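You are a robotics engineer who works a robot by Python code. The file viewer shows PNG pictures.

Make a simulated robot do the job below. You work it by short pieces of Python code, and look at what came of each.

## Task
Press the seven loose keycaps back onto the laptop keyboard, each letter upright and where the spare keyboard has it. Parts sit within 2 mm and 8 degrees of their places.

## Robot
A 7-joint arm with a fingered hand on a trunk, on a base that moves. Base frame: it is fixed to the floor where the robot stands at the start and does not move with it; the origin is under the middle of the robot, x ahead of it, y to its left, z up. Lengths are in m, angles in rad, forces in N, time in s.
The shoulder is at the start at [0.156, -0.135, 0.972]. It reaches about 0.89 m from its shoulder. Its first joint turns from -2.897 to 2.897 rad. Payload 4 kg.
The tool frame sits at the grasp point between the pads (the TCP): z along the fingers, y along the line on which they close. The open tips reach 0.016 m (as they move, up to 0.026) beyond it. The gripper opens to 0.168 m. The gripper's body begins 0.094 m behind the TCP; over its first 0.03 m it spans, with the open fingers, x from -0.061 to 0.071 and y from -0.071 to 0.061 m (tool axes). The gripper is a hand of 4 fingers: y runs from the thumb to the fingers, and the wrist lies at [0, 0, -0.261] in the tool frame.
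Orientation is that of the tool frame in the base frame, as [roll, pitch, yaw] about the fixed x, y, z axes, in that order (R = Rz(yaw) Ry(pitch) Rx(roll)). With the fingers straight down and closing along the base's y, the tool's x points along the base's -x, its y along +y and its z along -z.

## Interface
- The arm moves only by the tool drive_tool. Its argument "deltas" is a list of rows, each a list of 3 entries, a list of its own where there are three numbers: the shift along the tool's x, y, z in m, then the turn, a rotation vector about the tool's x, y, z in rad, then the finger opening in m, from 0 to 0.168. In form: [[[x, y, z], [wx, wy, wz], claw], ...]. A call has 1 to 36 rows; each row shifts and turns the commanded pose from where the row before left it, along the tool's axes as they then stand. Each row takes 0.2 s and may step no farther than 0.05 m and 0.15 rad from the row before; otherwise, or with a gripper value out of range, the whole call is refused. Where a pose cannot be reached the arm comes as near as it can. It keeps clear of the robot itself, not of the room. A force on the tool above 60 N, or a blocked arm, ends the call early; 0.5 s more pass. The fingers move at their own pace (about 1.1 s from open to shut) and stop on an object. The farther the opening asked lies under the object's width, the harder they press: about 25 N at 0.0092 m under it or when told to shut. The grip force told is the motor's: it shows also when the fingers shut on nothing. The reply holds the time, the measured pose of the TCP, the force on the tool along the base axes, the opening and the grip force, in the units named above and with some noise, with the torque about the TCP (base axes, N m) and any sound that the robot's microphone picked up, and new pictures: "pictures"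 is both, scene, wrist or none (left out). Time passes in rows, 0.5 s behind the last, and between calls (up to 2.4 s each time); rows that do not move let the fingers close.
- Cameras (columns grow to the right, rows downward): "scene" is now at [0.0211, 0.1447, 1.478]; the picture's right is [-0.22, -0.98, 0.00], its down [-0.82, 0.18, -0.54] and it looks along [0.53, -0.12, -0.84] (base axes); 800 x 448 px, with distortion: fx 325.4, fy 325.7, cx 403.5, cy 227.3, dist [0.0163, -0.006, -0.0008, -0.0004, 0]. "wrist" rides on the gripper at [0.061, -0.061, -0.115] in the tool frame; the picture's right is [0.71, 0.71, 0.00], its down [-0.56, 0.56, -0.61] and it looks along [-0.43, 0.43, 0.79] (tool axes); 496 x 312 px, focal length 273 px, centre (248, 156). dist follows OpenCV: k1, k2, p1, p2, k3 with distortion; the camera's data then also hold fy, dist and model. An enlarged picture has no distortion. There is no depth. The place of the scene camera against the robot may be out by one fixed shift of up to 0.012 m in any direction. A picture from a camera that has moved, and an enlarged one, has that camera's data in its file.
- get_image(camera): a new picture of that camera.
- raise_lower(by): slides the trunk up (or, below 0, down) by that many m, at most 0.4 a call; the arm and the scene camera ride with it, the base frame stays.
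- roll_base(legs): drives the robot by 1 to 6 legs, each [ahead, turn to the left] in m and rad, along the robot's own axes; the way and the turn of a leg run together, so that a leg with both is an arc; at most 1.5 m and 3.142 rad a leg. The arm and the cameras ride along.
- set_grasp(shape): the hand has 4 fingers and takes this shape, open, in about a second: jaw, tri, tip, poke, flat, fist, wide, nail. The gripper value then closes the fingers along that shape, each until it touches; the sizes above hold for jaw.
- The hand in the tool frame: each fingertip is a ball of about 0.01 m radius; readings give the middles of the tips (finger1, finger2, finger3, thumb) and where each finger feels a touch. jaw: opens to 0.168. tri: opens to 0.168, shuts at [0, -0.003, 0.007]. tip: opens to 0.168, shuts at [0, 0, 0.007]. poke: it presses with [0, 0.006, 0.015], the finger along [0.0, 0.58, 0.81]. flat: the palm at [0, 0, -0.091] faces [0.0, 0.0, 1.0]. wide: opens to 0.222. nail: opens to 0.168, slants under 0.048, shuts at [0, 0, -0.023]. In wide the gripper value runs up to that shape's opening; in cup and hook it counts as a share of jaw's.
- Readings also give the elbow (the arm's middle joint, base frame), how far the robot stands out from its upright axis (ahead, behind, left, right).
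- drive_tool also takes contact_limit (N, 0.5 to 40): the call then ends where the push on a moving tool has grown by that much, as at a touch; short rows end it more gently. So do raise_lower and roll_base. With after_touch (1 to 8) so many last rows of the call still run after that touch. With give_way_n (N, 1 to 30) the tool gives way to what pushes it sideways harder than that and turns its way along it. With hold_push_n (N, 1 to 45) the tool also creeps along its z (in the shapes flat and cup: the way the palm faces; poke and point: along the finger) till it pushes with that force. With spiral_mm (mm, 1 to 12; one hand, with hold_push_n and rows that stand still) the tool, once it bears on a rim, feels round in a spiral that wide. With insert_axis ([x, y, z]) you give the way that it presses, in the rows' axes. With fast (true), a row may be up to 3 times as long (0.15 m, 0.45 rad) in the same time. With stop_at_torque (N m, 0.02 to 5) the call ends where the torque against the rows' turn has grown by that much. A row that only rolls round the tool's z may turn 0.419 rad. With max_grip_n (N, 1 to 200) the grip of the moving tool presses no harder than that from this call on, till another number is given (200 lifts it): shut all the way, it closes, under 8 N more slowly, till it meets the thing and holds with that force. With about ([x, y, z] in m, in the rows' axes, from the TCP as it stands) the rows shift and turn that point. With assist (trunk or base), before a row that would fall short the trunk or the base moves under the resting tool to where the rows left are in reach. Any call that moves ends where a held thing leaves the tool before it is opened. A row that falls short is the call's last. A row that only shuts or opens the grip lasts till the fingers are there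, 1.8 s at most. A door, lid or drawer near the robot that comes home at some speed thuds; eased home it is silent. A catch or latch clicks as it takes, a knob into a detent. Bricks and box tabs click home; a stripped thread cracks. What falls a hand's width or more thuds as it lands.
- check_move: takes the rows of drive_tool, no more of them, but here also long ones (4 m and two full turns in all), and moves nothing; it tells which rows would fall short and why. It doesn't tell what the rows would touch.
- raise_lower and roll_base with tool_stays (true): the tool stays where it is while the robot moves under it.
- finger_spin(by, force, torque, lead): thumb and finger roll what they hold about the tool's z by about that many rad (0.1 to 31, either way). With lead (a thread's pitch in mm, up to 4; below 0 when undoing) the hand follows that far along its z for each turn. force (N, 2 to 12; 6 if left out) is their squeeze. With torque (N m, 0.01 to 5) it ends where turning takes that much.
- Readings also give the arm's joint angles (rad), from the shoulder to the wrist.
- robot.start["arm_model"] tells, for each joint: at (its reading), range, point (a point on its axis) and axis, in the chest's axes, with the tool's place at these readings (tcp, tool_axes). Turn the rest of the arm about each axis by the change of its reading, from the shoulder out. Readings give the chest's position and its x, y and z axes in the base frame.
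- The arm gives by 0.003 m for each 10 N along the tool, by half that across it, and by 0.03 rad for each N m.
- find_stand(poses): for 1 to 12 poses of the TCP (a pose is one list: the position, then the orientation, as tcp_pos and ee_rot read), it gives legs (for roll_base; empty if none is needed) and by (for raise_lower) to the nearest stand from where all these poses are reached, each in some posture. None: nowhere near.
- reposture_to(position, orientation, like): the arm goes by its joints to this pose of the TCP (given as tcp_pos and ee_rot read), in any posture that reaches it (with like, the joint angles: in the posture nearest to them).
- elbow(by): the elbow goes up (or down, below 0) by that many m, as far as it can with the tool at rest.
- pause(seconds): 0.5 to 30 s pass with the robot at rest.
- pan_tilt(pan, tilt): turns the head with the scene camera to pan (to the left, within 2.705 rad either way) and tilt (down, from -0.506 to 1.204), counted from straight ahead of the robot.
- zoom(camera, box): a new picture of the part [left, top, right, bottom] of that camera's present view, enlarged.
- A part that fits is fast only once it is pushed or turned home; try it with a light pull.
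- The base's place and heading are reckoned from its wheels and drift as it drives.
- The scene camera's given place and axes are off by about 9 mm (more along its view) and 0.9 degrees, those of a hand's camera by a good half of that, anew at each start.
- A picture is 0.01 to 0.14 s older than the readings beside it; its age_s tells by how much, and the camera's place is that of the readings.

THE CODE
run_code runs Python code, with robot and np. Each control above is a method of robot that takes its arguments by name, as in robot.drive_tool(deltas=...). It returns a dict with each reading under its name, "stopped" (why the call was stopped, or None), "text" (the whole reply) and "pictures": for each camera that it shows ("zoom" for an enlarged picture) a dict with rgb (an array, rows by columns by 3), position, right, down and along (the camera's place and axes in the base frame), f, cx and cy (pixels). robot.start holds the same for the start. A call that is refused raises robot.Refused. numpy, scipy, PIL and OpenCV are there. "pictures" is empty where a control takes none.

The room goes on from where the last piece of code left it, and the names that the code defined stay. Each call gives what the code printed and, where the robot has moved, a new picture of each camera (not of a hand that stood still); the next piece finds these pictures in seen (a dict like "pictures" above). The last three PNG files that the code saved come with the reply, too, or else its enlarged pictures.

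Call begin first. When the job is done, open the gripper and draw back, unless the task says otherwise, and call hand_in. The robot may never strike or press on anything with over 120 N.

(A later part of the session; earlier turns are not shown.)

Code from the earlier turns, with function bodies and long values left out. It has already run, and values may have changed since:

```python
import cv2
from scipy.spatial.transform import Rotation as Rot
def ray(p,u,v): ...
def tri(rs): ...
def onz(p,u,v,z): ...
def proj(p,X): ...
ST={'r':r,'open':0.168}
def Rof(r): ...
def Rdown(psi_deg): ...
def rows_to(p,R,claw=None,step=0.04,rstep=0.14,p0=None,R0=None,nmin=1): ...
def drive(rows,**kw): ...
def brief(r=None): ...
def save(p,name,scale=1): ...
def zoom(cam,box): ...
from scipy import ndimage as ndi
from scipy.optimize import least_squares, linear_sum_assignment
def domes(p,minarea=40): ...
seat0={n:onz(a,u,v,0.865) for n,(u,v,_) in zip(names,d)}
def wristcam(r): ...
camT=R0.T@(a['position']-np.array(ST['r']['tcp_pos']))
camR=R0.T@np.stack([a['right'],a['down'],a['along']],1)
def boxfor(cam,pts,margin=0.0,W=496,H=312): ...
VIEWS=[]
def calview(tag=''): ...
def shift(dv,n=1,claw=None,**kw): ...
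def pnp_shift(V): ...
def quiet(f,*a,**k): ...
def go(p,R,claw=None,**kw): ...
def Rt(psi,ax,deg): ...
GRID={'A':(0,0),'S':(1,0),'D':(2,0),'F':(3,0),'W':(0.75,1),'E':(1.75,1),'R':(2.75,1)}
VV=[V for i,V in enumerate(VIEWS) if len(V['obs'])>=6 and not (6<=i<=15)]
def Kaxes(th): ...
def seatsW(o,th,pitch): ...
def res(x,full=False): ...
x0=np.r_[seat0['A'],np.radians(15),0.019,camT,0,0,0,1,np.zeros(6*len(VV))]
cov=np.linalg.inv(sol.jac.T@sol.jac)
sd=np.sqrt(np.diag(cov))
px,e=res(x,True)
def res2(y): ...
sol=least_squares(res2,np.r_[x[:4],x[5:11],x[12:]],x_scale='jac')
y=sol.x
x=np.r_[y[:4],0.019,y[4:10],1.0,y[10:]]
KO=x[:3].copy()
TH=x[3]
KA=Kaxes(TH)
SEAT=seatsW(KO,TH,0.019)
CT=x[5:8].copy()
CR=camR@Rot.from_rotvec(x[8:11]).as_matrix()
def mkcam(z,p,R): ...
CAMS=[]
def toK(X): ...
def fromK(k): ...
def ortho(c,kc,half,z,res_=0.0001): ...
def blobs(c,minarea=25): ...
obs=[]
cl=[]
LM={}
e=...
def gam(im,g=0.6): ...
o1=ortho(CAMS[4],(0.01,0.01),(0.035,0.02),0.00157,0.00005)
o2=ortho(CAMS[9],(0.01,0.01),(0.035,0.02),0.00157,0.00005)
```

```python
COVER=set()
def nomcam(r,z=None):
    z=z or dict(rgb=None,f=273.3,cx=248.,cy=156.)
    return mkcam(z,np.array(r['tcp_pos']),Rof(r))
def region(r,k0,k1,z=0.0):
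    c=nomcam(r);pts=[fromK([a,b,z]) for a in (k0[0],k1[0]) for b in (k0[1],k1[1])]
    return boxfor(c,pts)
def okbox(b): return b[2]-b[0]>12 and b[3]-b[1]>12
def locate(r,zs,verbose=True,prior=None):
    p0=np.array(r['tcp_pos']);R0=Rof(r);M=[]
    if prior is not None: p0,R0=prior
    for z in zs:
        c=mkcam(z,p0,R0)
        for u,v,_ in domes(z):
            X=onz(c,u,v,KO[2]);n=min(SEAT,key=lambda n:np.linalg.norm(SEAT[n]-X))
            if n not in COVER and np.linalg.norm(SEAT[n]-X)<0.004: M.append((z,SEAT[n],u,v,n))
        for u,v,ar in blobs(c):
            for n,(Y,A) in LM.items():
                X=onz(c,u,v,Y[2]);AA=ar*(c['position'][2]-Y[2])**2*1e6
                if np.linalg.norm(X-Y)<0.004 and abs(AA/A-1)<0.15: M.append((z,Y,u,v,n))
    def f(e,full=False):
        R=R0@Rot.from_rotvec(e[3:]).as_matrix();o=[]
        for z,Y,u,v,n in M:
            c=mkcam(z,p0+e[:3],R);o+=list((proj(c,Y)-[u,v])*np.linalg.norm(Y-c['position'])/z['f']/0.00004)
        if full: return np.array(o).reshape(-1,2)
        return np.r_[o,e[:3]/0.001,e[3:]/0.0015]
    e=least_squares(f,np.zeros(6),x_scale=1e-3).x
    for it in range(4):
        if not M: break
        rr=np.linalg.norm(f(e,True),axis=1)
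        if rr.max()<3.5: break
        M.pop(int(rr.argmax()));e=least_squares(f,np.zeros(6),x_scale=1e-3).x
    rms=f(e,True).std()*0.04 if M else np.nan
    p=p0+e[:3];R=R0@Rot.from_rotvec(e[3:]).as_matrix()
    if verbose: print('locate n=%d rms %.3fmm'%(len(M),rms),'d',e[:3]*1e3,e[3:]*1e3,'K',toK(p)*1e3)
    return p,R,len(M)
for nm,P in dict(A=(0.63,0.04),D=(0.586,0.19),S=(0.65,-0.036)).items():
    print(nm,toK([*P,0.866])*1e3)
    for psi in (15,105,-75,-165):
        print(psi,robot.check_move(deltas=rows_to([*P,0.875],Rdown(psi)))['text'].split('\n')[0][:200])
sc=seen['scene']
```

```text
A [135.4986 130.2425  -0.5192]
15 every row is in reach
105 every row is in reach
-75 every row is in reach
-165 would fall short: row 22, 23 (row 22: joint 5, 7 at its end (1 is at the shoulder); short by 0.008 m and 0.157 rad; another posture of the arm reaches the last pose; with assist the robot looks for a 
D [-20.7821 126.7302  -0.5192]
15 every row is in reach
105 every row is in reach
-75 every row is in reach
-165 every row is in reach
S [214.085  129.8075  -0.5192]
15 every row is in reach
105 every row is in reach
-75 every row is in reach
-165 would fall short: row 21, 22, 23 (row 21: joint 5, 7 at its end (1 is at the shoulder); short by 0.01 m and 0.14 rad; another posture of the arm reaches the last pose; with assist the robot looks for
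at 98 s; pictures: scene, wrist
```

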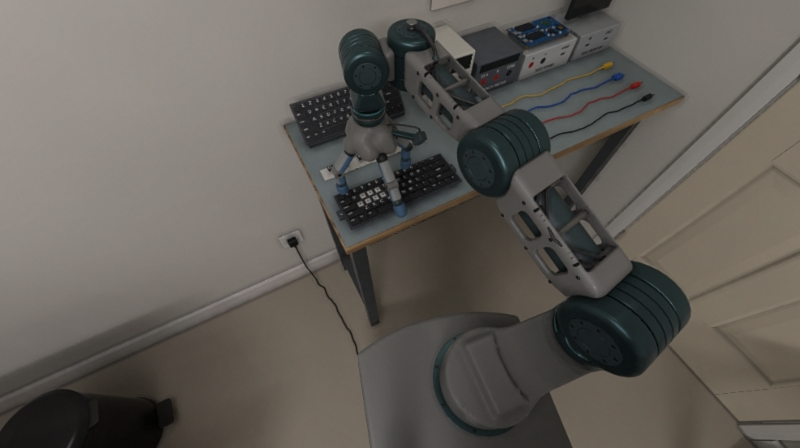

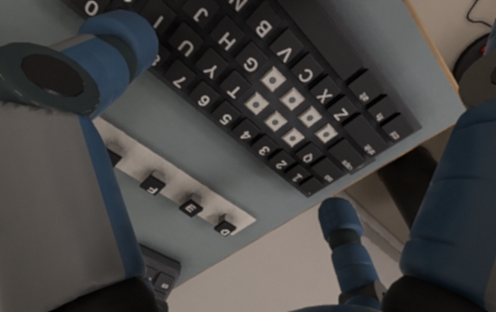

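```python
capn=['D','E','F','R','A','W','S']
CAP={n:fromK([-0.022+0.04*i,0.129,0.001]) for i,n in enumerate(capn)}
def inview(c,X,m=10):
    if (np.array(X)-c['position'])@c['along']<0.03: return False
    u,v=proj(c,X);return m<u<496-m and m<v<312-m
def capbox(r,X,h=0.016):
    return boxfor(nomcam(r),[np.array(X)+KA@[a,b,c] for a in(-h,h) for b in(-h,h) for c in (0,-0.008)])
SUR=[]
def survey():
    r=robot.pause(seconds=0.6);ST['r']=r
    zs=[zoom('wrist',b) for b in (region(r,(-0.012,-0.022),(0.035,0.046)),region(r,(0.03,-0.022),(0.08,0.046))) if okbox(b)]
    p,R,n=locate(r,zs)
    caps={}
    for n in capn:
        if inview(nomcam(r),CAP[n]): caps[n]=mkcam(zoom('wrist',capbox(r,CAP[n])),p,R)
    full=mkcam(robot.get_image(camera='wrist')['pictures']['wrist'],p,R)
    SUR.append(dict(r=r,p=p,R=R,caps=caps,full=full,kb=[mkcam(z,p,R) for z in zs]))
    print(list(caps))
for k,psi in (([0.03,0.01,0.09],15),([0.07,0.04,0.11],15),([0.10,0.05,0.11],15),([0.07,0.02,0.10],-30),([0.03,0.03,0.10],-75),([0.03,0.05,0.13],-100)):
    go(fromK(k),Rdown(psi),0.168);survey()
save(np.vstack([np.hstack([s['full']['rgb'] for s in SUR[i:i+3]]) for i in (0,3)]),'v.png')
```

```text
locate n=29 rms 0.010mm d [-0.5933  0.669  -0.1426] [-0.282   0.1814 -0.4385] K [31.3415 12.054  88.6382]
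['D', 'E', 'F', 'R', 'A']
locate n=30 rms 0.011mm d [0.0932 0.5481 0.2992] [-0.0972  1.1159 -1.273 ] K [ 68.694   40.7194 108.78  ]
['D', 'E', 'F', 'R', 'A', 'W', 'S']
locate n=29 rms 0.010mm d [-0.6853 -0.0548 -0.1805] [-0.3984  0.9938 -0.5619] K [ 99.1779  46.6226 112.2003]
['D', 'E', 'F', 'R', 'A', 'W', 'S']
locate n=22 rms 0.009mm d [-0.9277 -0.3912  0.1007] [0.1694 0.0733 1.7187] K [71.2844 20.9462 98.1815]
['D', 'E', 'F', 'R', 'A', 'W', 'S']
locate n=29 rms 0.013mm d [-0.289  -0.4814  0.0823] [-0.4466  0.2261 -0.8652] K [30.3975 28.3638 98.6631]
['D', 'E', 'F', 'R', 'A', 'W', 'S']
locate n=23 rms 0.017mm d [-0.3242 -0.3632 -0.9368] [ 1.0676  1.2494 -0.8763] K [ 30.3233  50.0943 131.1439]
['D', 'E', 'F', 'R', 'A', 'W', 'S']
at 109 s; pictures: scene, wrist, v.png
```

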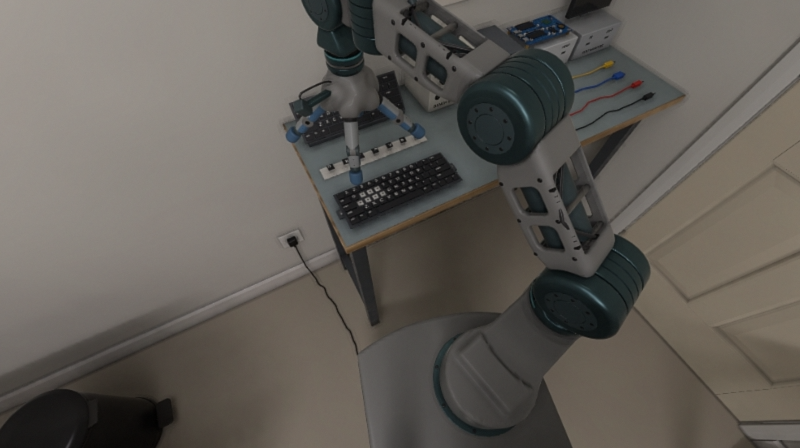

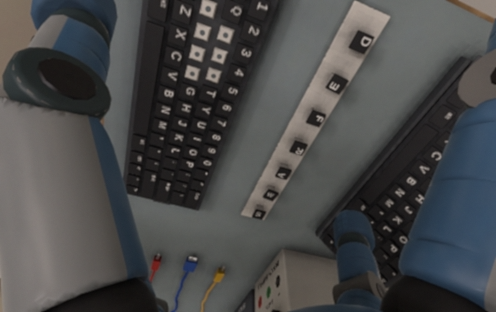

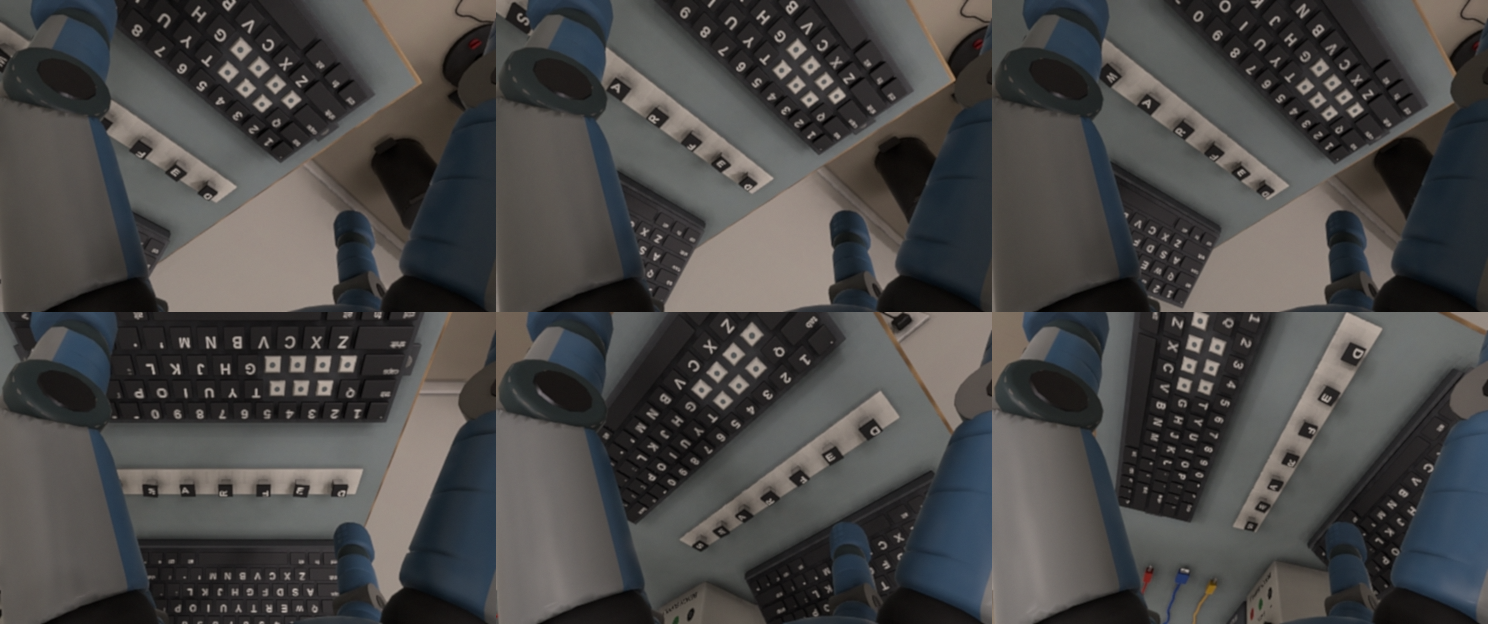

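```python
LET={}
for n in capn:
    rs=[];ar_=[]
    for s in SUR:
        if n in s['caps']:
            c=s['caps'][n];B=blobs(c)
            for u,v,ar in B:
                X=onz(c,u,v,CAP[n][2]);A=ar*(c['position'][2]-X[2])**2*1e6
                if np.linalg.norm(X-CAP[n])<0.012 and 8<A<40: rs.append(ray(c,u,v));ar_.append(A)
    if len(rs)>=2:
        X,e=tri(rs);print(n,len(rs),toK(X)*1e3,np.array(e)*1e3,np.round(ar_,1));LET[n]=X
    else: print(n,'few',len(rs))
zc=np.median([toK(X)[2] for X in LET.values()]);print(zc)
rowsim=[]
for s in SUR[2:]:
    rowsim.append(np.hstack([ortho(s['caps'][n],toK(CAP[n]),(0.0125,0.0125),zc,0.0001) for n in capn]))
save(gam(np.vstack(rowsim)),'o.png')
```

```text
D 6 [-22.5282 132.1387   2.6018] [0.0943 0.0763 0.0242 0.0797 0.0039 0.0347] [21.4 21.6 21.5 21.  22.  22.3]
E 6 [ 22.1781 127.9388   2.4991] [0.0662 0.05   0.0328 0.0984 0.0322 0.0458] [20.6 20.4 20.4 19.9 20.9 20.5]
F 6 [ 57.0078 132.9313   2.5027] [0.0133 0.0754 0.0952 0.0859 0.0345 0.0599] [16.  15.9 15.6 15.2 15.8 15.6]
R 5 [102.3139 132.2199   2.513 ] [0.05   0.0162 0.0762 0.0497 0.0266] [22.5 22.5 21.8 22.2 22. ]
A 5 [141.7866 127.9664   2.4801] [0.0466 0.0261 0.1068 0.0293 0.0759] [18.7 18.2 17.5 17.9 17.6]
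W 4 [176.7685 128.4304   2.5413] [0.0419 0.0436 0.0323 0.0416] [19.  17.1 17.6 17.1]
S 3 [217.4283 127.8102   2.5763] [0.0634 0.0488 0.0337] [18.2 18.1 17.8]
0.002513021361137624
at 109 s; pictures: o.png
```

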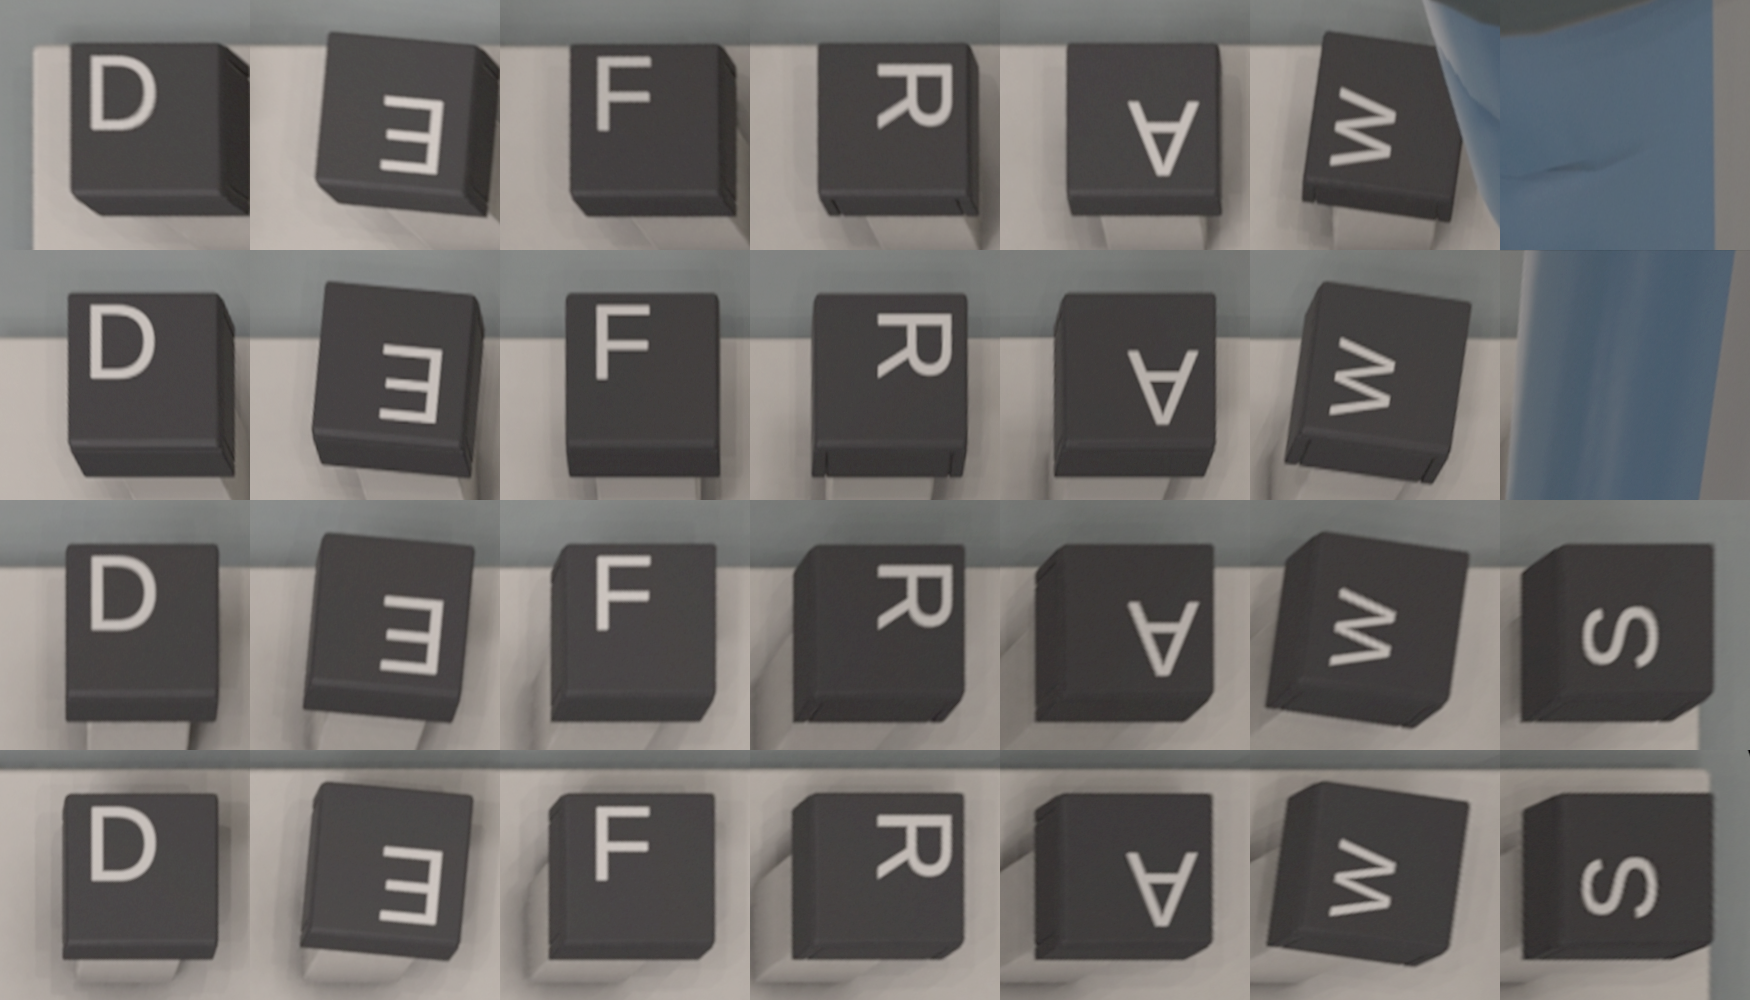

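```python
from scipy.spatial import ConvexHull
def boxpts(kx,ky,kz,yaw,w,t,Rtilt=None):
    Rz=Rot.from_euler('z',yaw).as_matrix()
    if Rtilt is not None: Rz=Rtilt@Rz
    return np.array([fromK(np.array([kx,ky,kz])+Rz@[a*w/2,b*w/2,-c*t]) for c in (0,1) for a,b in((-1,-1),(1,-1),(1,1),(-1,1))])
def edgeobs(c,P,search=0.0008,minjump=18):
    uv=np.array([proj(c,X) for X in P]);h=ConvexHull(uv).vertices;g=cv2.GaussianBlur(c['rgb'].astype('f4').mean(2),(0,0),0.7)
    ppm=c['f']/((P[0]-c['position'])@c['along']);out=[]
    for i,j in zip(h,np.roll(h,-1)):
        if np.linalg.norm(P[i]-P[j])<0.01: continue
        e=uv[j]-uv[i];nrm=np.array([e[1],-e[0]])/np.linalg.norm(e)
        if nrm@(uv[i]-uv.mean(0))<0: nrm=-nrm
        for s in np.linspace(0.15,0.85,10):
            ts=np.arange(-search*ppm,search*ppm,0.25);q=uv[i]+s*e+ts[:,None]*nrm
            pr=ndi.map_coordinates(g,[q[:,1],q[:,0]],order=1,mode='nearest');dpr=ndi.gaussian_filter1d(pr,2,order=1);k=dpr.argmax()
            if 4<k<len(ts)-5 and pr[min(k+12,len(pr)-1)]-pr[max(k-12,0)]>minjump: out.append((i,j,q[k]))
    return out
QT={'D':0,'E':180,'F':0,'R':-90,'A':180,'W':90,'S':90}
cp={n:np.array([-0.020+0.04*i,0.130,np.radians({'E':-5,'W':-8}.get(n,0))]) for i,n in enumerate(capn)}
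w_,t_=0.015,0.004
for it in range(3):
    EO=[(n,s['caps'][n],edgeobs(s['caps'][n],boxpts(*cp[n][:2],zc,cp[n][2],w_,t_),search=[0.0015,0.0008,0.0006][it])) for s in SUR for n in s['caps']]
    def f(v):
        o=[]
        for n,c,eo in EO:
            if len(eo)<25: continue
            i=capn.index(n);P=boxpts(v[3*i],v[3*i+1],zc,v[3*i+2],v[-2],v[-1]);uv=np.array([proj(c,X) for X in P]);ppm=c['f']/((P[0]-c['position'])@c['along'])
            for a_,b_,q in eo:
                e=uv[b_]-uv[a_];o.append((e[0]*(q-uv[a_])[1]-e[1]*(q-uv[a_])[0])/np.linalg.norm(e)/ppm*1e3)
        return np.array(o)
    so=least_squares(f,np.r_[np.concatenate([cp[n] for n in capn]),w_,t_],loss='cauchy',f_scale=0.1,x_scale=1e-3);v=so.x
    for i,n in enumerate(capn): cp[n]=v[3*i:3*i+3]
    w_,t_=v[-2:]
print(w_,t_,np.median(np.abs(so.fun)))
for n in capn:
    off=Rot.from_euler('z',-(cp[n][2]+np.radians(QT[n]))).apply(np.r_[toK(LET[n])[:2]-cp[n][:2],0])
    print(n,cp[n][:2]*1e3,np.degrees(cp[n][2]),'letter off',off[:2]*1e3)
save(gam(np.vstack([ortho(SUR[i]['full'],(0.09,0.15),(0.22,0.14),-0.014,0.0005) for i in (3,4)])),'o.png')
```

```text
0.014912662393425001 0.004071512112617656 0.05190231425584539
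D [-20.1006 129.7549] 0.04994084745291265 letter off [-2.4255  2.3859]
E [ 19.9719 130.2694] -5.35589566783859 letter off [-2.4142  2.1145]
F [ 59.6997 129.7385] 0.010922658133616649 letter off [-2.6914  3.1933]
R [ 99.5941 129.7555] 0.03603907754579989 letter off [-2.4627  2.7214]
A [139.5046 129.7449] -0.01065136726469452 letter off [-2.2824  1.778 ]
W [179.1961 130.0375] -8.131753962964806 letter off [-1.9343  2.1758]
S [219.5623 129.7049] 0.09005883169755943 letter off [-1.8914  2.1369]
at 109 s; pictures: o.png
```

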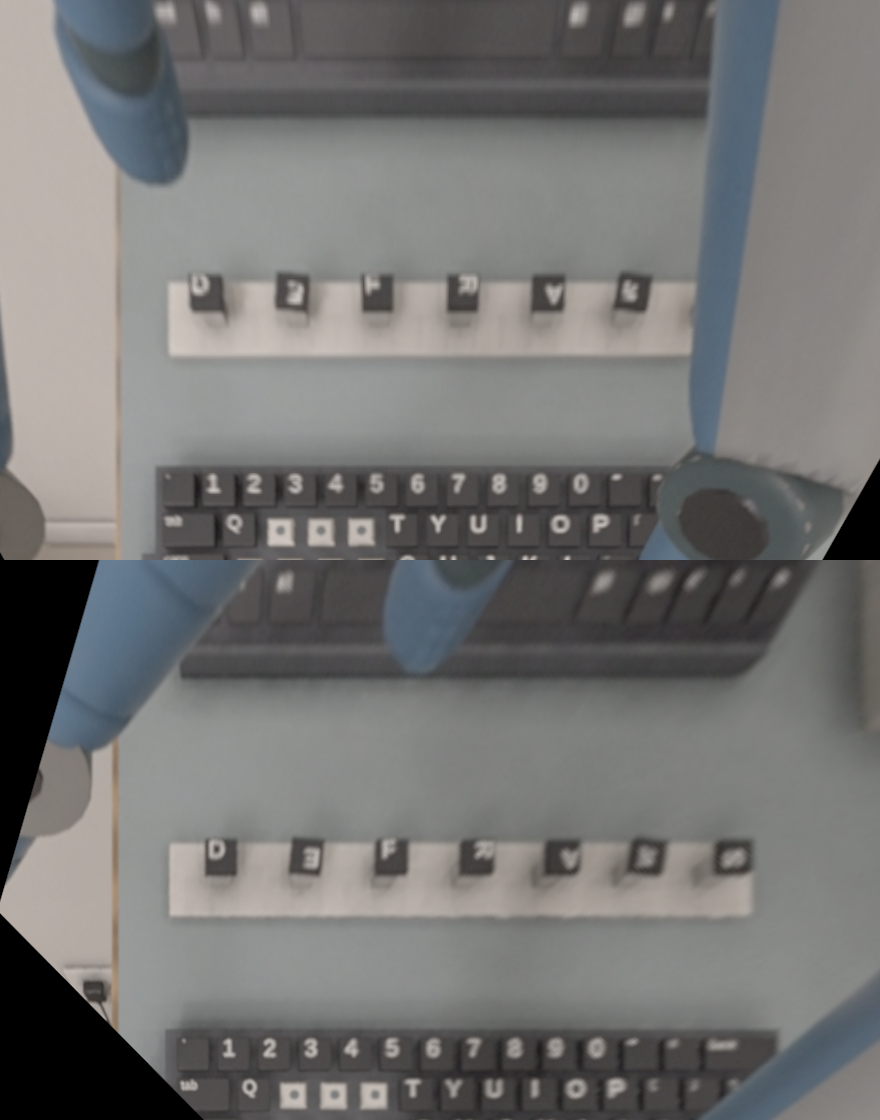

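```python
go(fromK([0.038,0,0.06]),Rdown(np.degrees(TH)),0.03)
def hold(o,n=4,**kw): return drive([[[0,0,0],[0,0,0],o]]*n,**kw)
for o in (0.019,0.014,0.019,0.012,0.019,0.011,0.019,0.010,0.019,0.009,0.019):
    r=hold(o,6,max_grip_n=4);print(o,r['opening'],r['grasp_force'],r['fingertips'])
```

```text
0.019 0.0211 0.1 [[0.1237, 0.0005, -0.0121], [-0.0007, 0.019, 0.0052], [-0.1236, 0.0001, -0.0128], [0.0001, -0.0191, 0.0057]]
0.014 0.0144 0.1 [[0.1237, 0.0005, -0.0121], [-0.0006, 0.0159, 0.0069], [-0.1236, 0.0001, -0.0128], [0.0003, -0.0171, 0.0066]]
0.019 0.0194 0.1 [[0.1237, 0.0005, -0.0121], [0.0008, 0.019, 0.0071], [-0.1236, 0.0001, -0.0128], [0.0005, -0.0198, 0.0067]]
0.012 0.0189 4.2 [[0.1072, 0.0002, 0.0], [-0.0003, 0.0139, 0.005], [-0.1078, -0.0006, 0.0], [0.0002, -0.0147, 0.0057]]
0.019 0.0191 0.0 [[0.124, 0.0005, -0.0124], [0.0001, 0.0192, 0.0067], [-0.1241, 0.0002, -0.0116], [-0.0006, -0.019, 0.0071]]
0.011 0.0107 0.0 [[0.1246, 0.0002, -0.013], [0.0003, 0.0149, 0.006], [-0.1237, 0.0003, -0.0136], [0.0003, -0.0154, 0.0079]]
0.019 0.0189 0.0 [[0.1246, 0.0002, -0.013], [-0.0004, 0.0198, 0.0067], [-0.1237, 0.0003, -0.0136], [-0.0006, -0.0189, 0.0075]]
0.01 0.0101 0.0 [[0.1246, 0.0002, -0.013], [-0.0002, 0.0144, 0.0061], [-0.1241, -0.0003, -0.0123], [0.0005, -0.0142, 0.0069]]
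0.019 0.0196 0.1 [[0.1246, 0.0002, -0.013], [0.0002, 0.0184, 0.0054], [-0.1241, -0.0003, -0.0123], [0.0, -0.0192, 0.0069]]
0.009 0.0087 0.1 [[0.1246, 0.0002, -0.013], [0.0003, 0.0138, 0.0073], [-0.1239, 0.0004, -0.0131], [-0.0003, -0.0145, 0.0073]]
0.019 0.0188 0.0 [[0.1246, 0.0002, -0.013], [-0.0006, 0.0192, 0.0058], [-0.1239, 0.0004, -0.0131], [0.0009, -0.0185, 0.0077]]
at 137 s; pictures: scene, wrist
```

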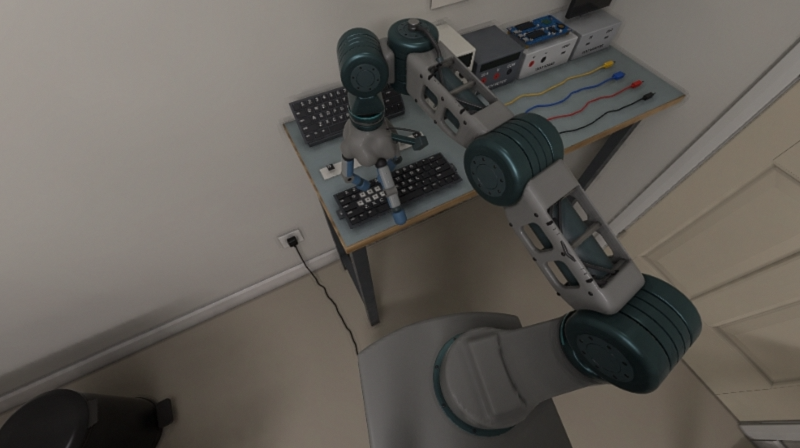

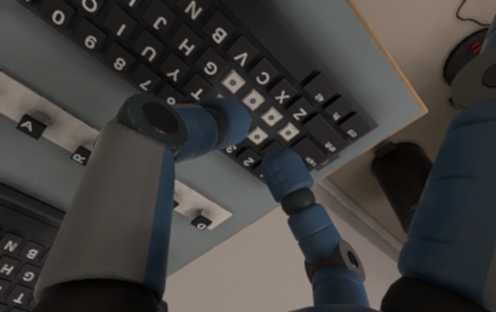

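```python
PSI0=np.degrees(TH)
def look(verbose=True,wait=0.5,regs=None):
    r=robot.pause(seconds=wait);ST['r']=r
    regs=regs or [((-0.012,-0.022),(0.035,0.046)),((0.03,-0.022),(0.08,0.046))]
    zs=[zoom('wrist',b) for b in (region(r,*g) for g in regs) if okbox(b)]
    p,R,n=locate(r,zs,verbose);ST['p']=p;ST['R']=R;ST['n']=n;ST['zs']=[mkcam(z,p,R) for z in zs]
    return p,R
def step(dp=(0,0,0),dR=None,claw=None,stepl=0.04,**kw):
    """dp: world shift, dR: world rotation vector"""
    R=ST['R'];Rn=R if dR is None else Rot.from_rotvec(dR).as_matrix()@R
    rows=rows_to(np.array(dp,float),Rn,claw,p0=np.zeros(3),R0=R,step=stepl)
    r=drive(rows,**kw);ST['R']=Rn;ST['p']=ST['p']+dp;return r
p,R=look()
for dv in ([0,0,-0.02],[0.0005,0,0],[0.0005,0,0],[0.0005,0,0],[-0.0005,0,0],[-0.001,0,0],[0,0.0003,0],[0,0.0003,0],[0,-0.001,0],[0,0,-0.0005],[0,0,-0.0005],[0,0,0.001]):
    step(np.array(dv,float));p1,R1=look(False);print(np.array(dv)*1e3,(p1-p)*1e3,Rot.from_matrix(R1@R.T).as_rotvec()*1e3,ST['n']);p,R=p1,R1
print(toK(p)*1e3,Rot.from_matrix(R@Rdown(PSI0).T).as_rotvec()*1e3)
```

```text
locate n=19 rms 0.013mm d [ 0.1047 -0.9235 -0.6125] [0.5022 0.9161 1.0707] K [37.2331  0.1109 59.2683]
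[  0.   0. -20.] [ -0.2385  -1.308  -20.6497] [-0.1852  0.2855  0.0855] 15
[0.5 0.  0. ] [ 0.0845  0.5511 -0.0333] [0.057  0.3616 0.2285] 14
[0.5 0.  0. ] [-0.0025  0.0117  0.0086] [-0.0087 -0.0087  0.0072] 14
[0.5 0.  0. ] [0.604  0.3867 0.5175] [ 0.503  -0.1007 -0.2153] 16
[-0.5  0.   0. ] [ 0.0253  0.0317 -0.0036] [-0.0283  0.0732 -0.0495] 16
[-1.  0.  0.] [ 0.0028 -0.0017 -0.0134] [0.1066 0.0585 0.0053] 16
[0.  0.3 0. ] [-0.0028 -0.0046  0.0032] [-0.0402 -0.0605  0.014 ] 16
[0.  0.3 0. ] [-0.7101  1.1789 -0.0349] [-0.133   0.0602  0.2168] 14
[ 0. -1.  0.] [ 0.6869 -1.6547 -0.1241] [-0.2846  0.1121 -0.0301] 16
[ 0.   0.  -0.5] [-0.2163 -0.9473 -1.0869] [ 0.2182 -0.2664 -0.0206] 16
[ 0.   0.  -0.5] [ 0.0058 -0.0149  0.0047] [-0.0369 -0.0134 -0.0383] 16
[0. 0. 1.] [0.0179 0.0533 0.9288] [-0.1798 -0.0357 -0.0655] 16
[38.9588 -0.0874 38.7852] [ 5.8916  1.9645 -3.1941]
at 149 s; pictures: scene, wrist, 332_zoom.png, 335_zoom.png, 336_zoom.png
```

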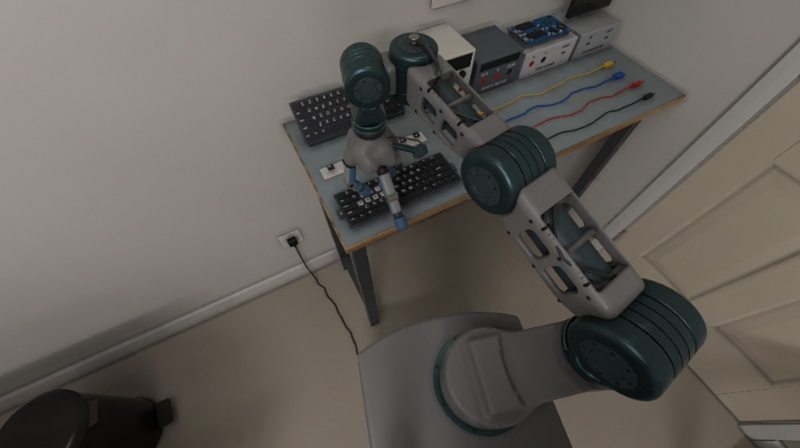

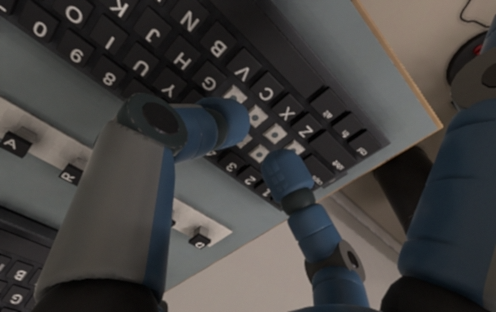

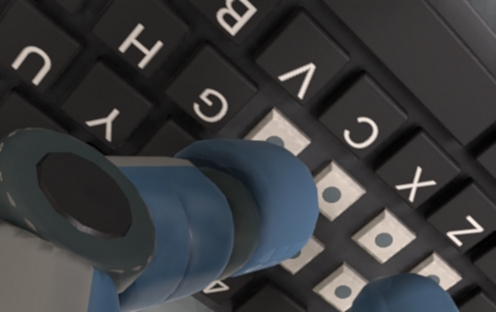

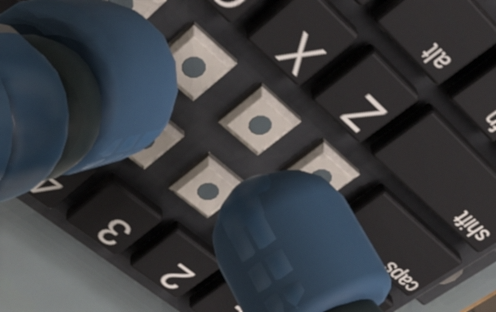

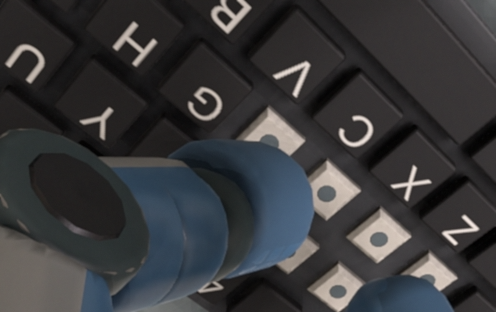

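```python
def rerr(Rg): return Rot.from_matrix(Rg@ST['R'].T).as_rotvec()
step(fromK([0.038,0,0.022])-ST['p'],rerr(Rdown(PSI0)));look()
for i in range(10):
    r=ST['r'];k=toK(ST['p'])*1e3
    print(k,r['mean force'],[l for l in r['text'].split('\n') if 'touch' in l or 'feel' in l],r['fingertips'][1],r['fingertips'][3])
    if r['mean force'][2]>1.0 or k[2]<14.0: break
    dk=np.array([0.038,0,0])-toK(ST['p']);dk[2]=-0.001;dk[:2]*=0.5
    step(KA@dk);look(False,1.0)
print(r['text'])
step(np.array([0,0,0.01]));look()
```

```text
locate n=14 rms 0.038mm d [ 0.0099 -0.1742 -0.4059] [-1.9846  2.5598 -0.2214] K [38.7951 -0.8218 22.5749]
[38.7951 -0.8218 22.5749] [0.04, -0.13, 0.15] [] [-0.0006, 0.0192, 0.0058] [0.0009, -0.0185, 0.0077]
[37.9073 -0.32   22.4783] [0.2, 0.06, -0.19] [] [-0.0006, 0.0192, 0.0058] [0.0009, -0.0185, 0.0077]
[37.8656 -0.2893 21.3927] [-0.16, 0.02, -0.08] [] [-0.0006, 0.0192, 0.0058] [0.0009, -0.0185, 0.0077]
[36.9722  0.1789 20.3074] [-0.04, 0.09, -0.12] [] [-0.0006, 0.0192, 0.0058] [0.0009, -0.0185, 0.0077]
[37.6431  1.4465 18.6945] [0.13, -0.08, 0.21] [] [-0.0006, 0.0192, 0.0058] [0.0009, -0.0185, 0.0077]
[37.9972  0.1508 17.5755] [0.08, -0.01, 0.22] [] [-0.0006, 0.0192, 0.0058] [0.0009, -0.0185, 0.0077]
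[38.0268  0.1426 17.1785] [-0.05, 0.43, 1.36] ['touch: [-, [0.0015, 0.0183, 0.018], -, -]'] [0.0002, 0.019, 0.0071] [0.0006, -0.019, 0.0066]
time: 159.1
tcp_pos: [0.4783, 0.1004, 0.8837]
ee_rot: [-3.136, 0.003, -2.881]
force: [-0.4, 0.2, 1.9]
mean force: [-0.05, 0.43, 1.36]
ft_torque: [0.01, 0.01, 0.0]
opening: 0.0197
grasp_force: 0.0
shape: tip
fingertips: [[0.1246, 0.0002, -0.013], [0.0002, 0.019, 0.0071], [-0.1239, 0.0004, -0.0131], [0.0006, -0.019, 0.0066]]
touch: [-, [0.0015, 0.0183, 0.018], -, -]
joint angles: [1.628, -2.051, 1.201, 0.365, -1.154, 1.578, -0.255]
elbow: [0.2858, -0.0607, 1.1076]
trunk travel left (down, up): [-0.53, 0.06]
robot x, y, heading: [0.0006, -0.0019, 0.003]
stands out: [0.614, 0.255, 0.267, 0.267]
chest position: [-0.0002, -0.0002, 1.0459]
chest axes: [[1.0, 0.0, 0.0001], [0.0, 1.0, 0.0], [-0.0001, 0.0, 1.0]]
head pan, tilt: [-0.222, 0.998]
locate n=13 rms 0.024mm d [-1.1011  0.8152 -0.5879] [-0.8271  0.7525  0.7385] K [37.6844  0.3977 26.6929]
at 160 s; pictures: scene, wrist, 365_zoom.png, 368_zoom.png, 369_zoom.png
```

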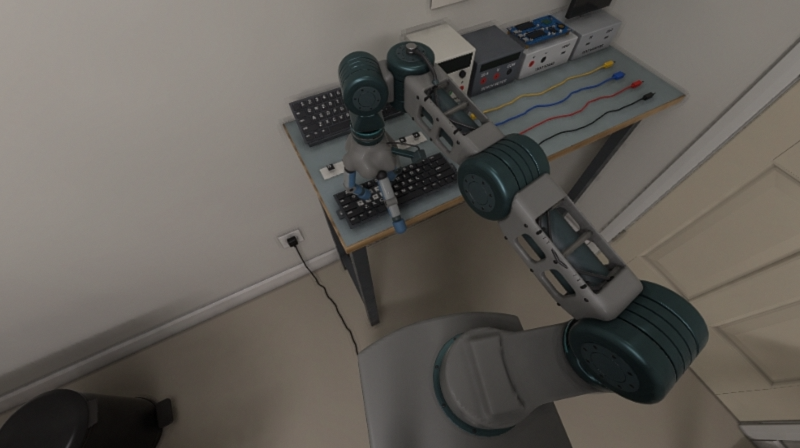

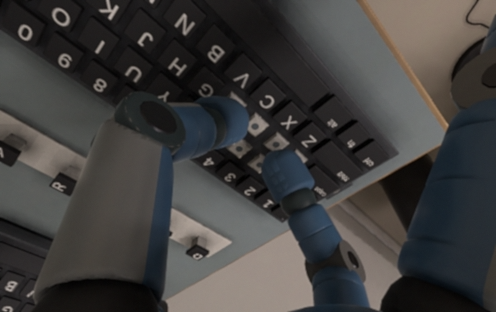

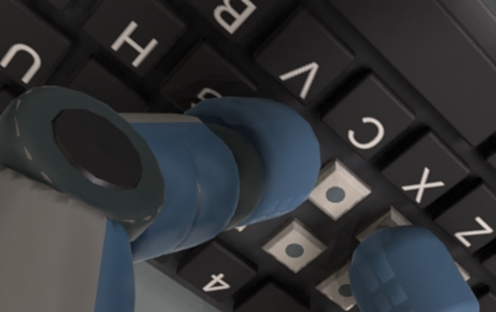

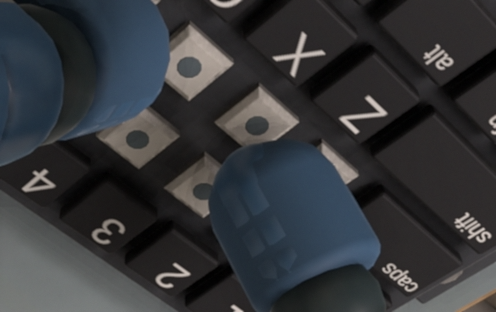

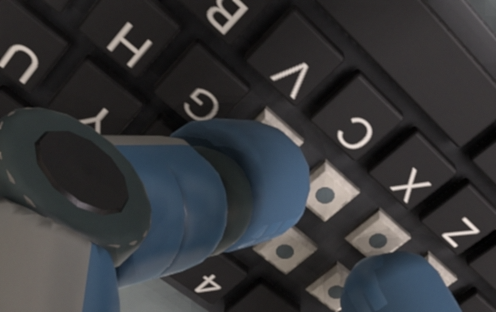

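```python
TILES=[[x0,y0,x0+198,y0+125] for y0 in (0,94,187) for x0 in (50,230)]
def tiles(): return [zoom('wrist',b) for b in TILES]
step(np.array([0,0,0.05]),claw=0.14)
WS=[]
for k,psi in (([0.12,0.05,0.11],15),([0.09,0.04,0.10],-30),([0.17,0.09,0.10],-30),([0.17,0.11,0.09],-75),([0.10,0.11,0.09],-75),([0.03,0.09,0.09],-75),([0.03,0.02,0.10],-75),([0.08,0.06,0.11],40),([0.10,0.10,0.10],105),([0.04,0.08,0.09],105),([0.06,0.03,0.09],130)):
    rows=rows_to(fromK(k),Rdown(psi),0.14);t=robot.check_move(deltas=rows)['text']
    if not t.startswith('every'): print(k,psi,t);continue
    drive(rows);r=robot.pause(seconds=0.6);ST['r']=r
    WS.append(dict(r=r,zs=tiles(),full=robot.get_image(camera='wrist')['pictures']['wrist']));brief()
ims=[s['full']['rgb'] for s in WS]
while len(ims)%4: ims.append(ims[-1]*0)
save(np.vstack([np.hstack(ims[i:i+4]) for i in range(0,len(ims),4)]),'v.png')
```

```text
t 162.7 p [0.5468, 0.0344, 0.9781] rot [3.138, 0.0, -2.881] psi 14.93 F [0.1, 0.5, -0.4] open 0.142 gf 0.0 q [1.204, -1.482, 0.799, 0.775, -1.019, 1.566, -0.536]
t 164.9 p [0.5315, 0.0604, 0.964] rot [-3.141, -0.003, 2.625] psi -29.60 F [0.2, -0.4, -0.3] open 0.142 gf 0.1 q [1.379, -1.749, 0.857, 0.719, -0.7, 1.567, 0.014]
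t 166.5 p [0.6002, -0.003, 0.9655] rot [3.139, 0.002, 2.619] psi -29.94 F [0.3, -0.8, -1.2] open 0.142 gf 0.0 q [1.148, -1.36, 0.857, 0.71, -0.667, 1.571, -0.169]
t 168.7 p [0.6188, -0.0019, 0.9586] rot [3.141, -0.002, 1.835] psi -74.86 F [0.6, 0.0, 0.4] open 0.142 gf 0.0 q [1.126, -1.377, 0.881, 0.696, -0.288, 1.564, 0.276]
t 170.1 p [0.6002, 0.0701, 0.9542] rot [-3.141, -0.003, 1.825] psi -75.44 F [-0.1, 0.0, 0.1] open 0.142 gf 0.1 q [1.1, -1.503, 0.895, 0.684, -0.223, 1.56, 0.374]
t 171.5 p [0.5638, 0.1318, 0.955] rot [-3.138, 0.005, 1.834] psi -74.92 F [1.0, 0.2, -0.6] open 0.142 gf 0.1 q [1.112, -1.669, 0.922, 0.632, -0.175, 1.592, 0.468]
t 172.9 p [0.4948, 0.1153, 0.9679] rot [3.139, -0.002, 1.834] psi -74.92 F [0.6, 0.1, -0.1] open 0.142 gf 0.0 q [1.489, -2.039, 0.85, 0.719, -0.251, 1.567, 0.538]
t 177.0 p [0.55, 0.0734, 0.9749] rot [-3.139, 0.004, -2.445] psi 39.91 F [-0.6, 0.3, -0.1] open 0.142 gf 0.1 q [1.068, -1.412, 0.815, 0.752, -1.133, 1.574, -0.792]
t 179.8 p [0.5924, 0.0657, 0.9686] rot [3.138, -0.001, -1.31] psi 104.94 F [0.1, 0.0, 0.3] open 0.142 gf 0.1 q [0.798, -1.056, 0.822, 0.752, -1.274, 1.571, -1.869]
t 181.2 p [0.5572, 0.1175, 0.9561] rot [3.139, 0.0, -1.312] psi 104.83 F [0.0, 0.0, 0.0] open 0.142 gf 0.1 q [0.906, -1.314, 0.878, 0.696, -1.22, 1.571, -1.773]
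t 183.0 p [0.5133, 0.0873, 0.9568] rot [-3.138, -0.003, -0.87] psi 130.15 F [0.6, 0.1, -0.1] open 0.142 gf 0.1 q [1.189, -1.585, 0.867, 0.7, -1.325, 1.573, -2.122]
at 183 s; pictures: scene, wrist, v.png
```

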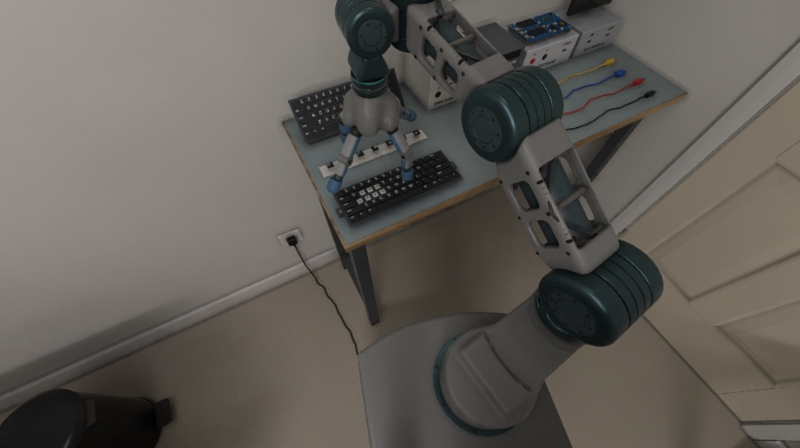

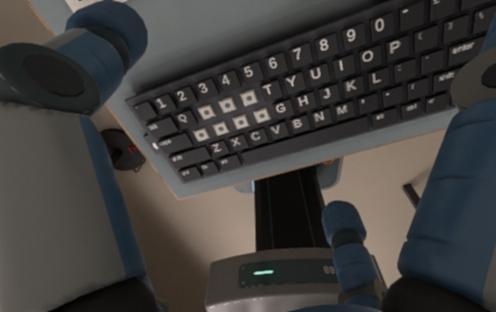

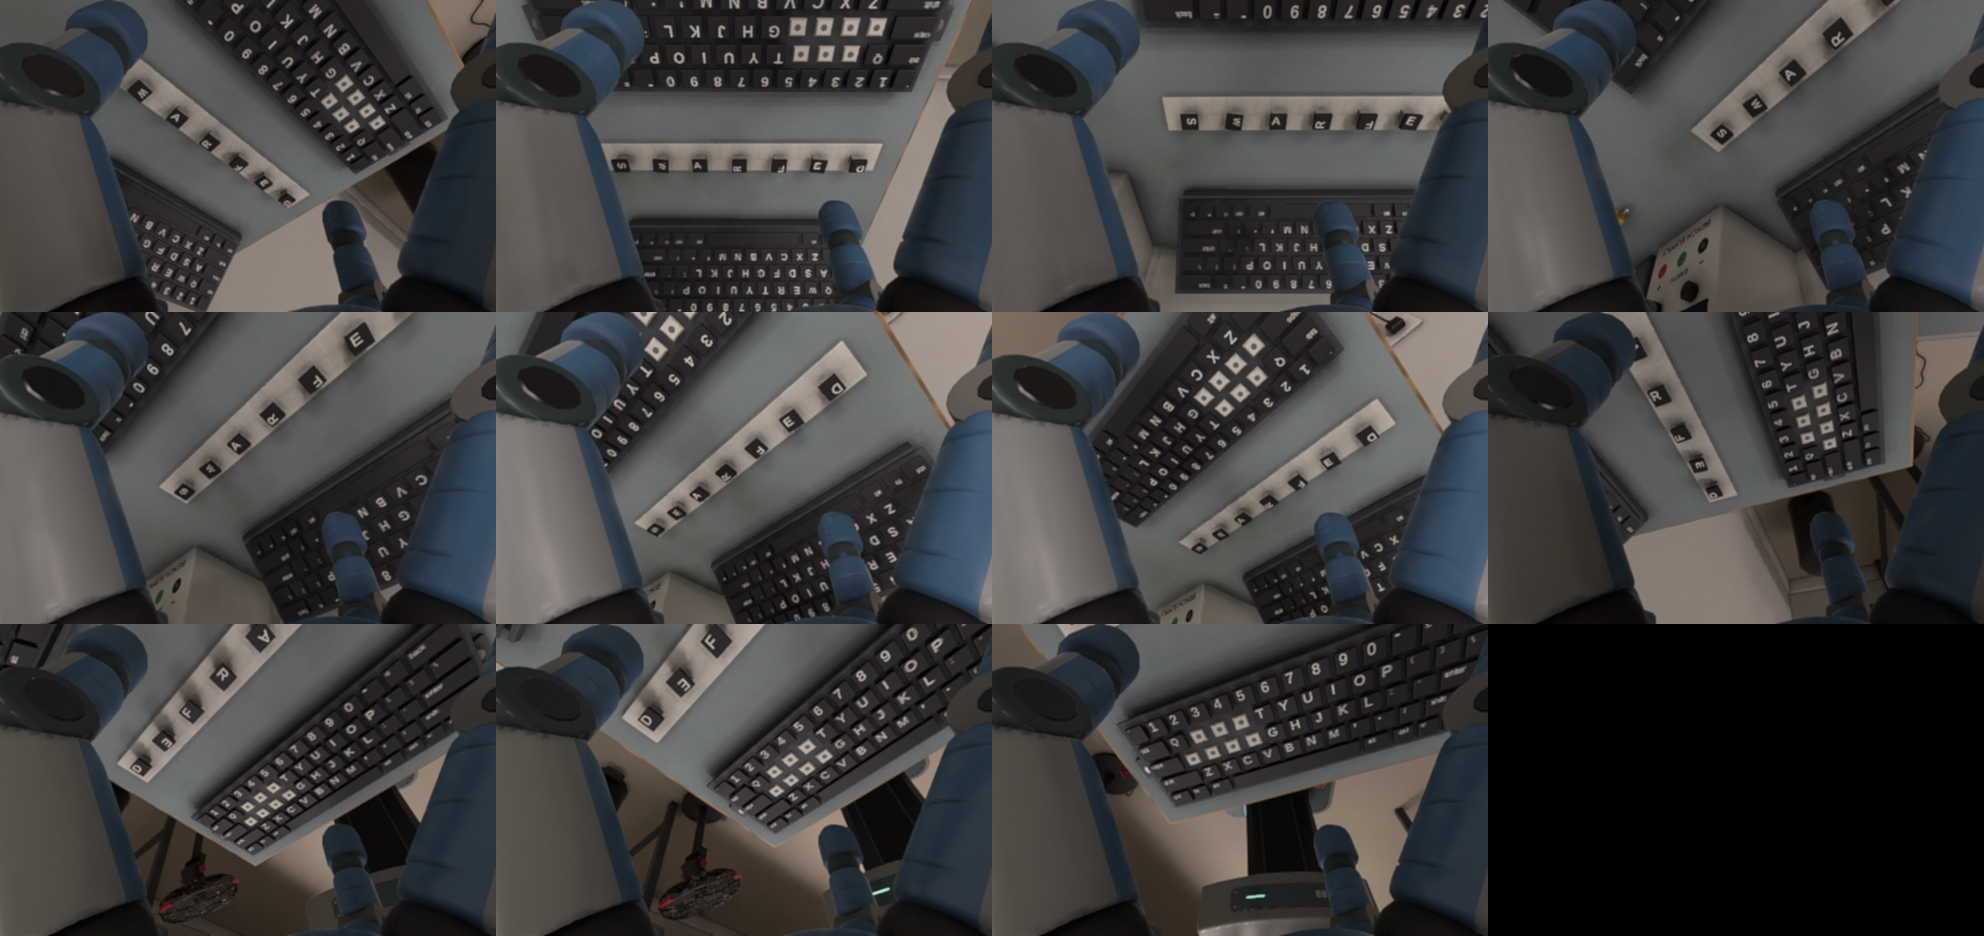

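```python
def blobs(c,minarea=25,nrm=None):
    g=c['rgb'].astype('f4')[...,0];gs=cv2.GaussianBlur(g,(0,0),0.6)
    k=np.ones((15,15),'u1');mx=cv2.dilate(gs,k);mn=cv2.erode(cv2.GaussianBlur(g,(0,0),1.5),k)
    m=(gs>0.45*mx+0.55*mn)&(mx>2.2*mn)&(mx>55)
    lab,n=ndi.label(m,np.ones((3,3)));out=[];H,W=g.shape
    nrm=np.array([0,0,1.]) if nrm is None else nrm
    for i,sl in enumerate(ndi.find_objects(lab),1):
        if sl[0].start<5 or sl[1].start<5 or sl[0].stop>H-5 or sl[1].stop>W-5: continue
        if sl[0].stop-sl[0].start>130 or sl[1].stop-sl[1].start>130: continue
        s=(slice(sl[0].start-5,sl[0].stop+5),slice(sl[1].start-5,sl[1].stop+5))
        mk=lab[s]==i
        if mk.sum()<minarea: continue
        reg=ndi.binary_dilation(mk,iterations=2);ring=ndi.binary_dilation(mk,iterations=4)&~ndi.binary_dilation(mk,iterations=3)
        bg=np.median(g[s][ring]);top=np.percentile(g[s][mk],80)
        if bg>0.42*top or np.percentile(g[s][ring],97)>0.55*top: continue
        wt=np.clip((g[s]-bg)/(top-bg),0,1)*reg;wt[wt<0.12]=0
        yy,xx=np.mgrid[s]
        D=c['along']+((xx-c['cx'])/c['f'])[...,None]*c['right']+((yy-c['cy'])/c['f'])[...,None]*c['down']
        dn=np.abs(D@nrm);w2=wt/dn**3;Dn=D/dn[...,None]
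        dm=(Dn*w2[...,None]).sum((0,1))/w2.sum()
        uv=proj(c,c['position']+dm)
        out.append([uv[0],uv[1],w2.sum()/c['f']**2])
    return np.array(out).reshape(-1,3)
for n,A in zip(capn,(21.6,20.4,15.7,22.2,18,17.6,18)): LM['cap'+n]=(LET[n],A)
for s in WS:
    s['p'],s['R'],s['n']=locate(s['r'],s['zs'])
    s['c']=[mkcam(z,s['p'],s['R']) for z in s['zs']]
# spare keyboard plane: by hand from two full views
f1=mkcam(WS[1]['full'],WS[1]['p'],WS[1]['R']);f2=mkcam(WS[2]['full'],WS[2]['p'],WS[2]['R']);f3=mkcam(WS[4]['full'],WS[4]['p'],WS[4]['R']);f0=mkcam(WS[0]['full'],WS[0]['p'],WS[0]['R'])
print('N',[toK(t[0])*1e3 for t in [tri([ray(f1,735-496,257),ray(f2,1303-992,230),ray(f3,369,519-312)])]])
print('U',[toK(t[0])*1e3 for t in [tri([ray(f1,732-496,290),ray(f2,1300-992,266),ray(f3,384,565-312)])]])
```

```text
locate n=13 rms 0.009mm d [ 0.7928 -0.8147 -0.3567] [0.4137 0.1853 0.4827] K [120.2801  48.9991 111.224 ]
locate n=15 rms 0.017mm d [-0.4558 -1.4907  0.2629] [-0.2218  0.4488  0.5487] K [91.526  39.5992 97.7437]
locate n=1 rms 0.000mm d [-0.6386 -0.2249 -0.1545] [ 0.127   0.0579 -0.1728] K [169.3296  89.6178  98.8263]
locate n=0 rms nanmm d [0. 0. 0.] [0. 0. 0.] K [173.0492 108.5398  92.0808]
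locate n=0 rms nanmm d [0. 0. 0.] [0. 0. 0.] K [ 98.6892 109.2874  87.6808]
locate n=6 rms 0.017mm d [0.177  0.5616 0.4335] [-0.1177 -0.4446  0.6752] K [29.154  90.4868 88.9143]
locate n=20 rms 0.014mm d [ 0.2144 -0.8871 -0.8153] [-1.216   0.0453  0.4194] K [ 28.5668  19.2292 100.5655]
locate n=16 rms 0.013mm d [-0.3476 -1.1657  0.696 ] [0.325  1.6958 0.1332] K [ 83.4939  61.0306 109.0768]
locate n=4 rms 0.005mm d [-0.6232 -1.1411 -0.128 ] [0.0506 0.2141 1.4701] K [101.8513  99.7136 101.9527]
locate n=18 rms 0.017mm d [ 0.5603 -0.0874  0.8153] [-0.2461  0.6514 -0.0236] K [41.9742 80.5992 90.396 ]
locate n=21 rms 0.017mm d [-0.8756  0.1323 -0.6982] [-2.4056 -0.0254  0.6368] K [59.1445 29.0305 89.5825]
N [array([102.3923, 268.0262,  19.5283])]
U [array([108.8737, 280.6856,  57.3186])]
at 183 s; pictures: none, as the robot has not moved
```

```python
ims=[]
for c in WS[4]['c']:
    im=c['rgb'].copy()
    for u,v,ar in blobs(c):
        cv2.circle(im,(int(u),int(v)),3,(255,0,0),-1);X=onz(c,u,v,KO[2]+0.0025)
        cv2.putText(im,'%.0f'%(ar*(c['position'][2]-X[2])**2*1e6),(int(u)+8,int(v)),0,0.4,(0,255,0))
    ims.append(im)
save(np.vstack([np.hstack(ims[i:i+2]) for i in (0,2,4)]),'v.png')
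```

```text
at 183 s; pictures: v.png
```

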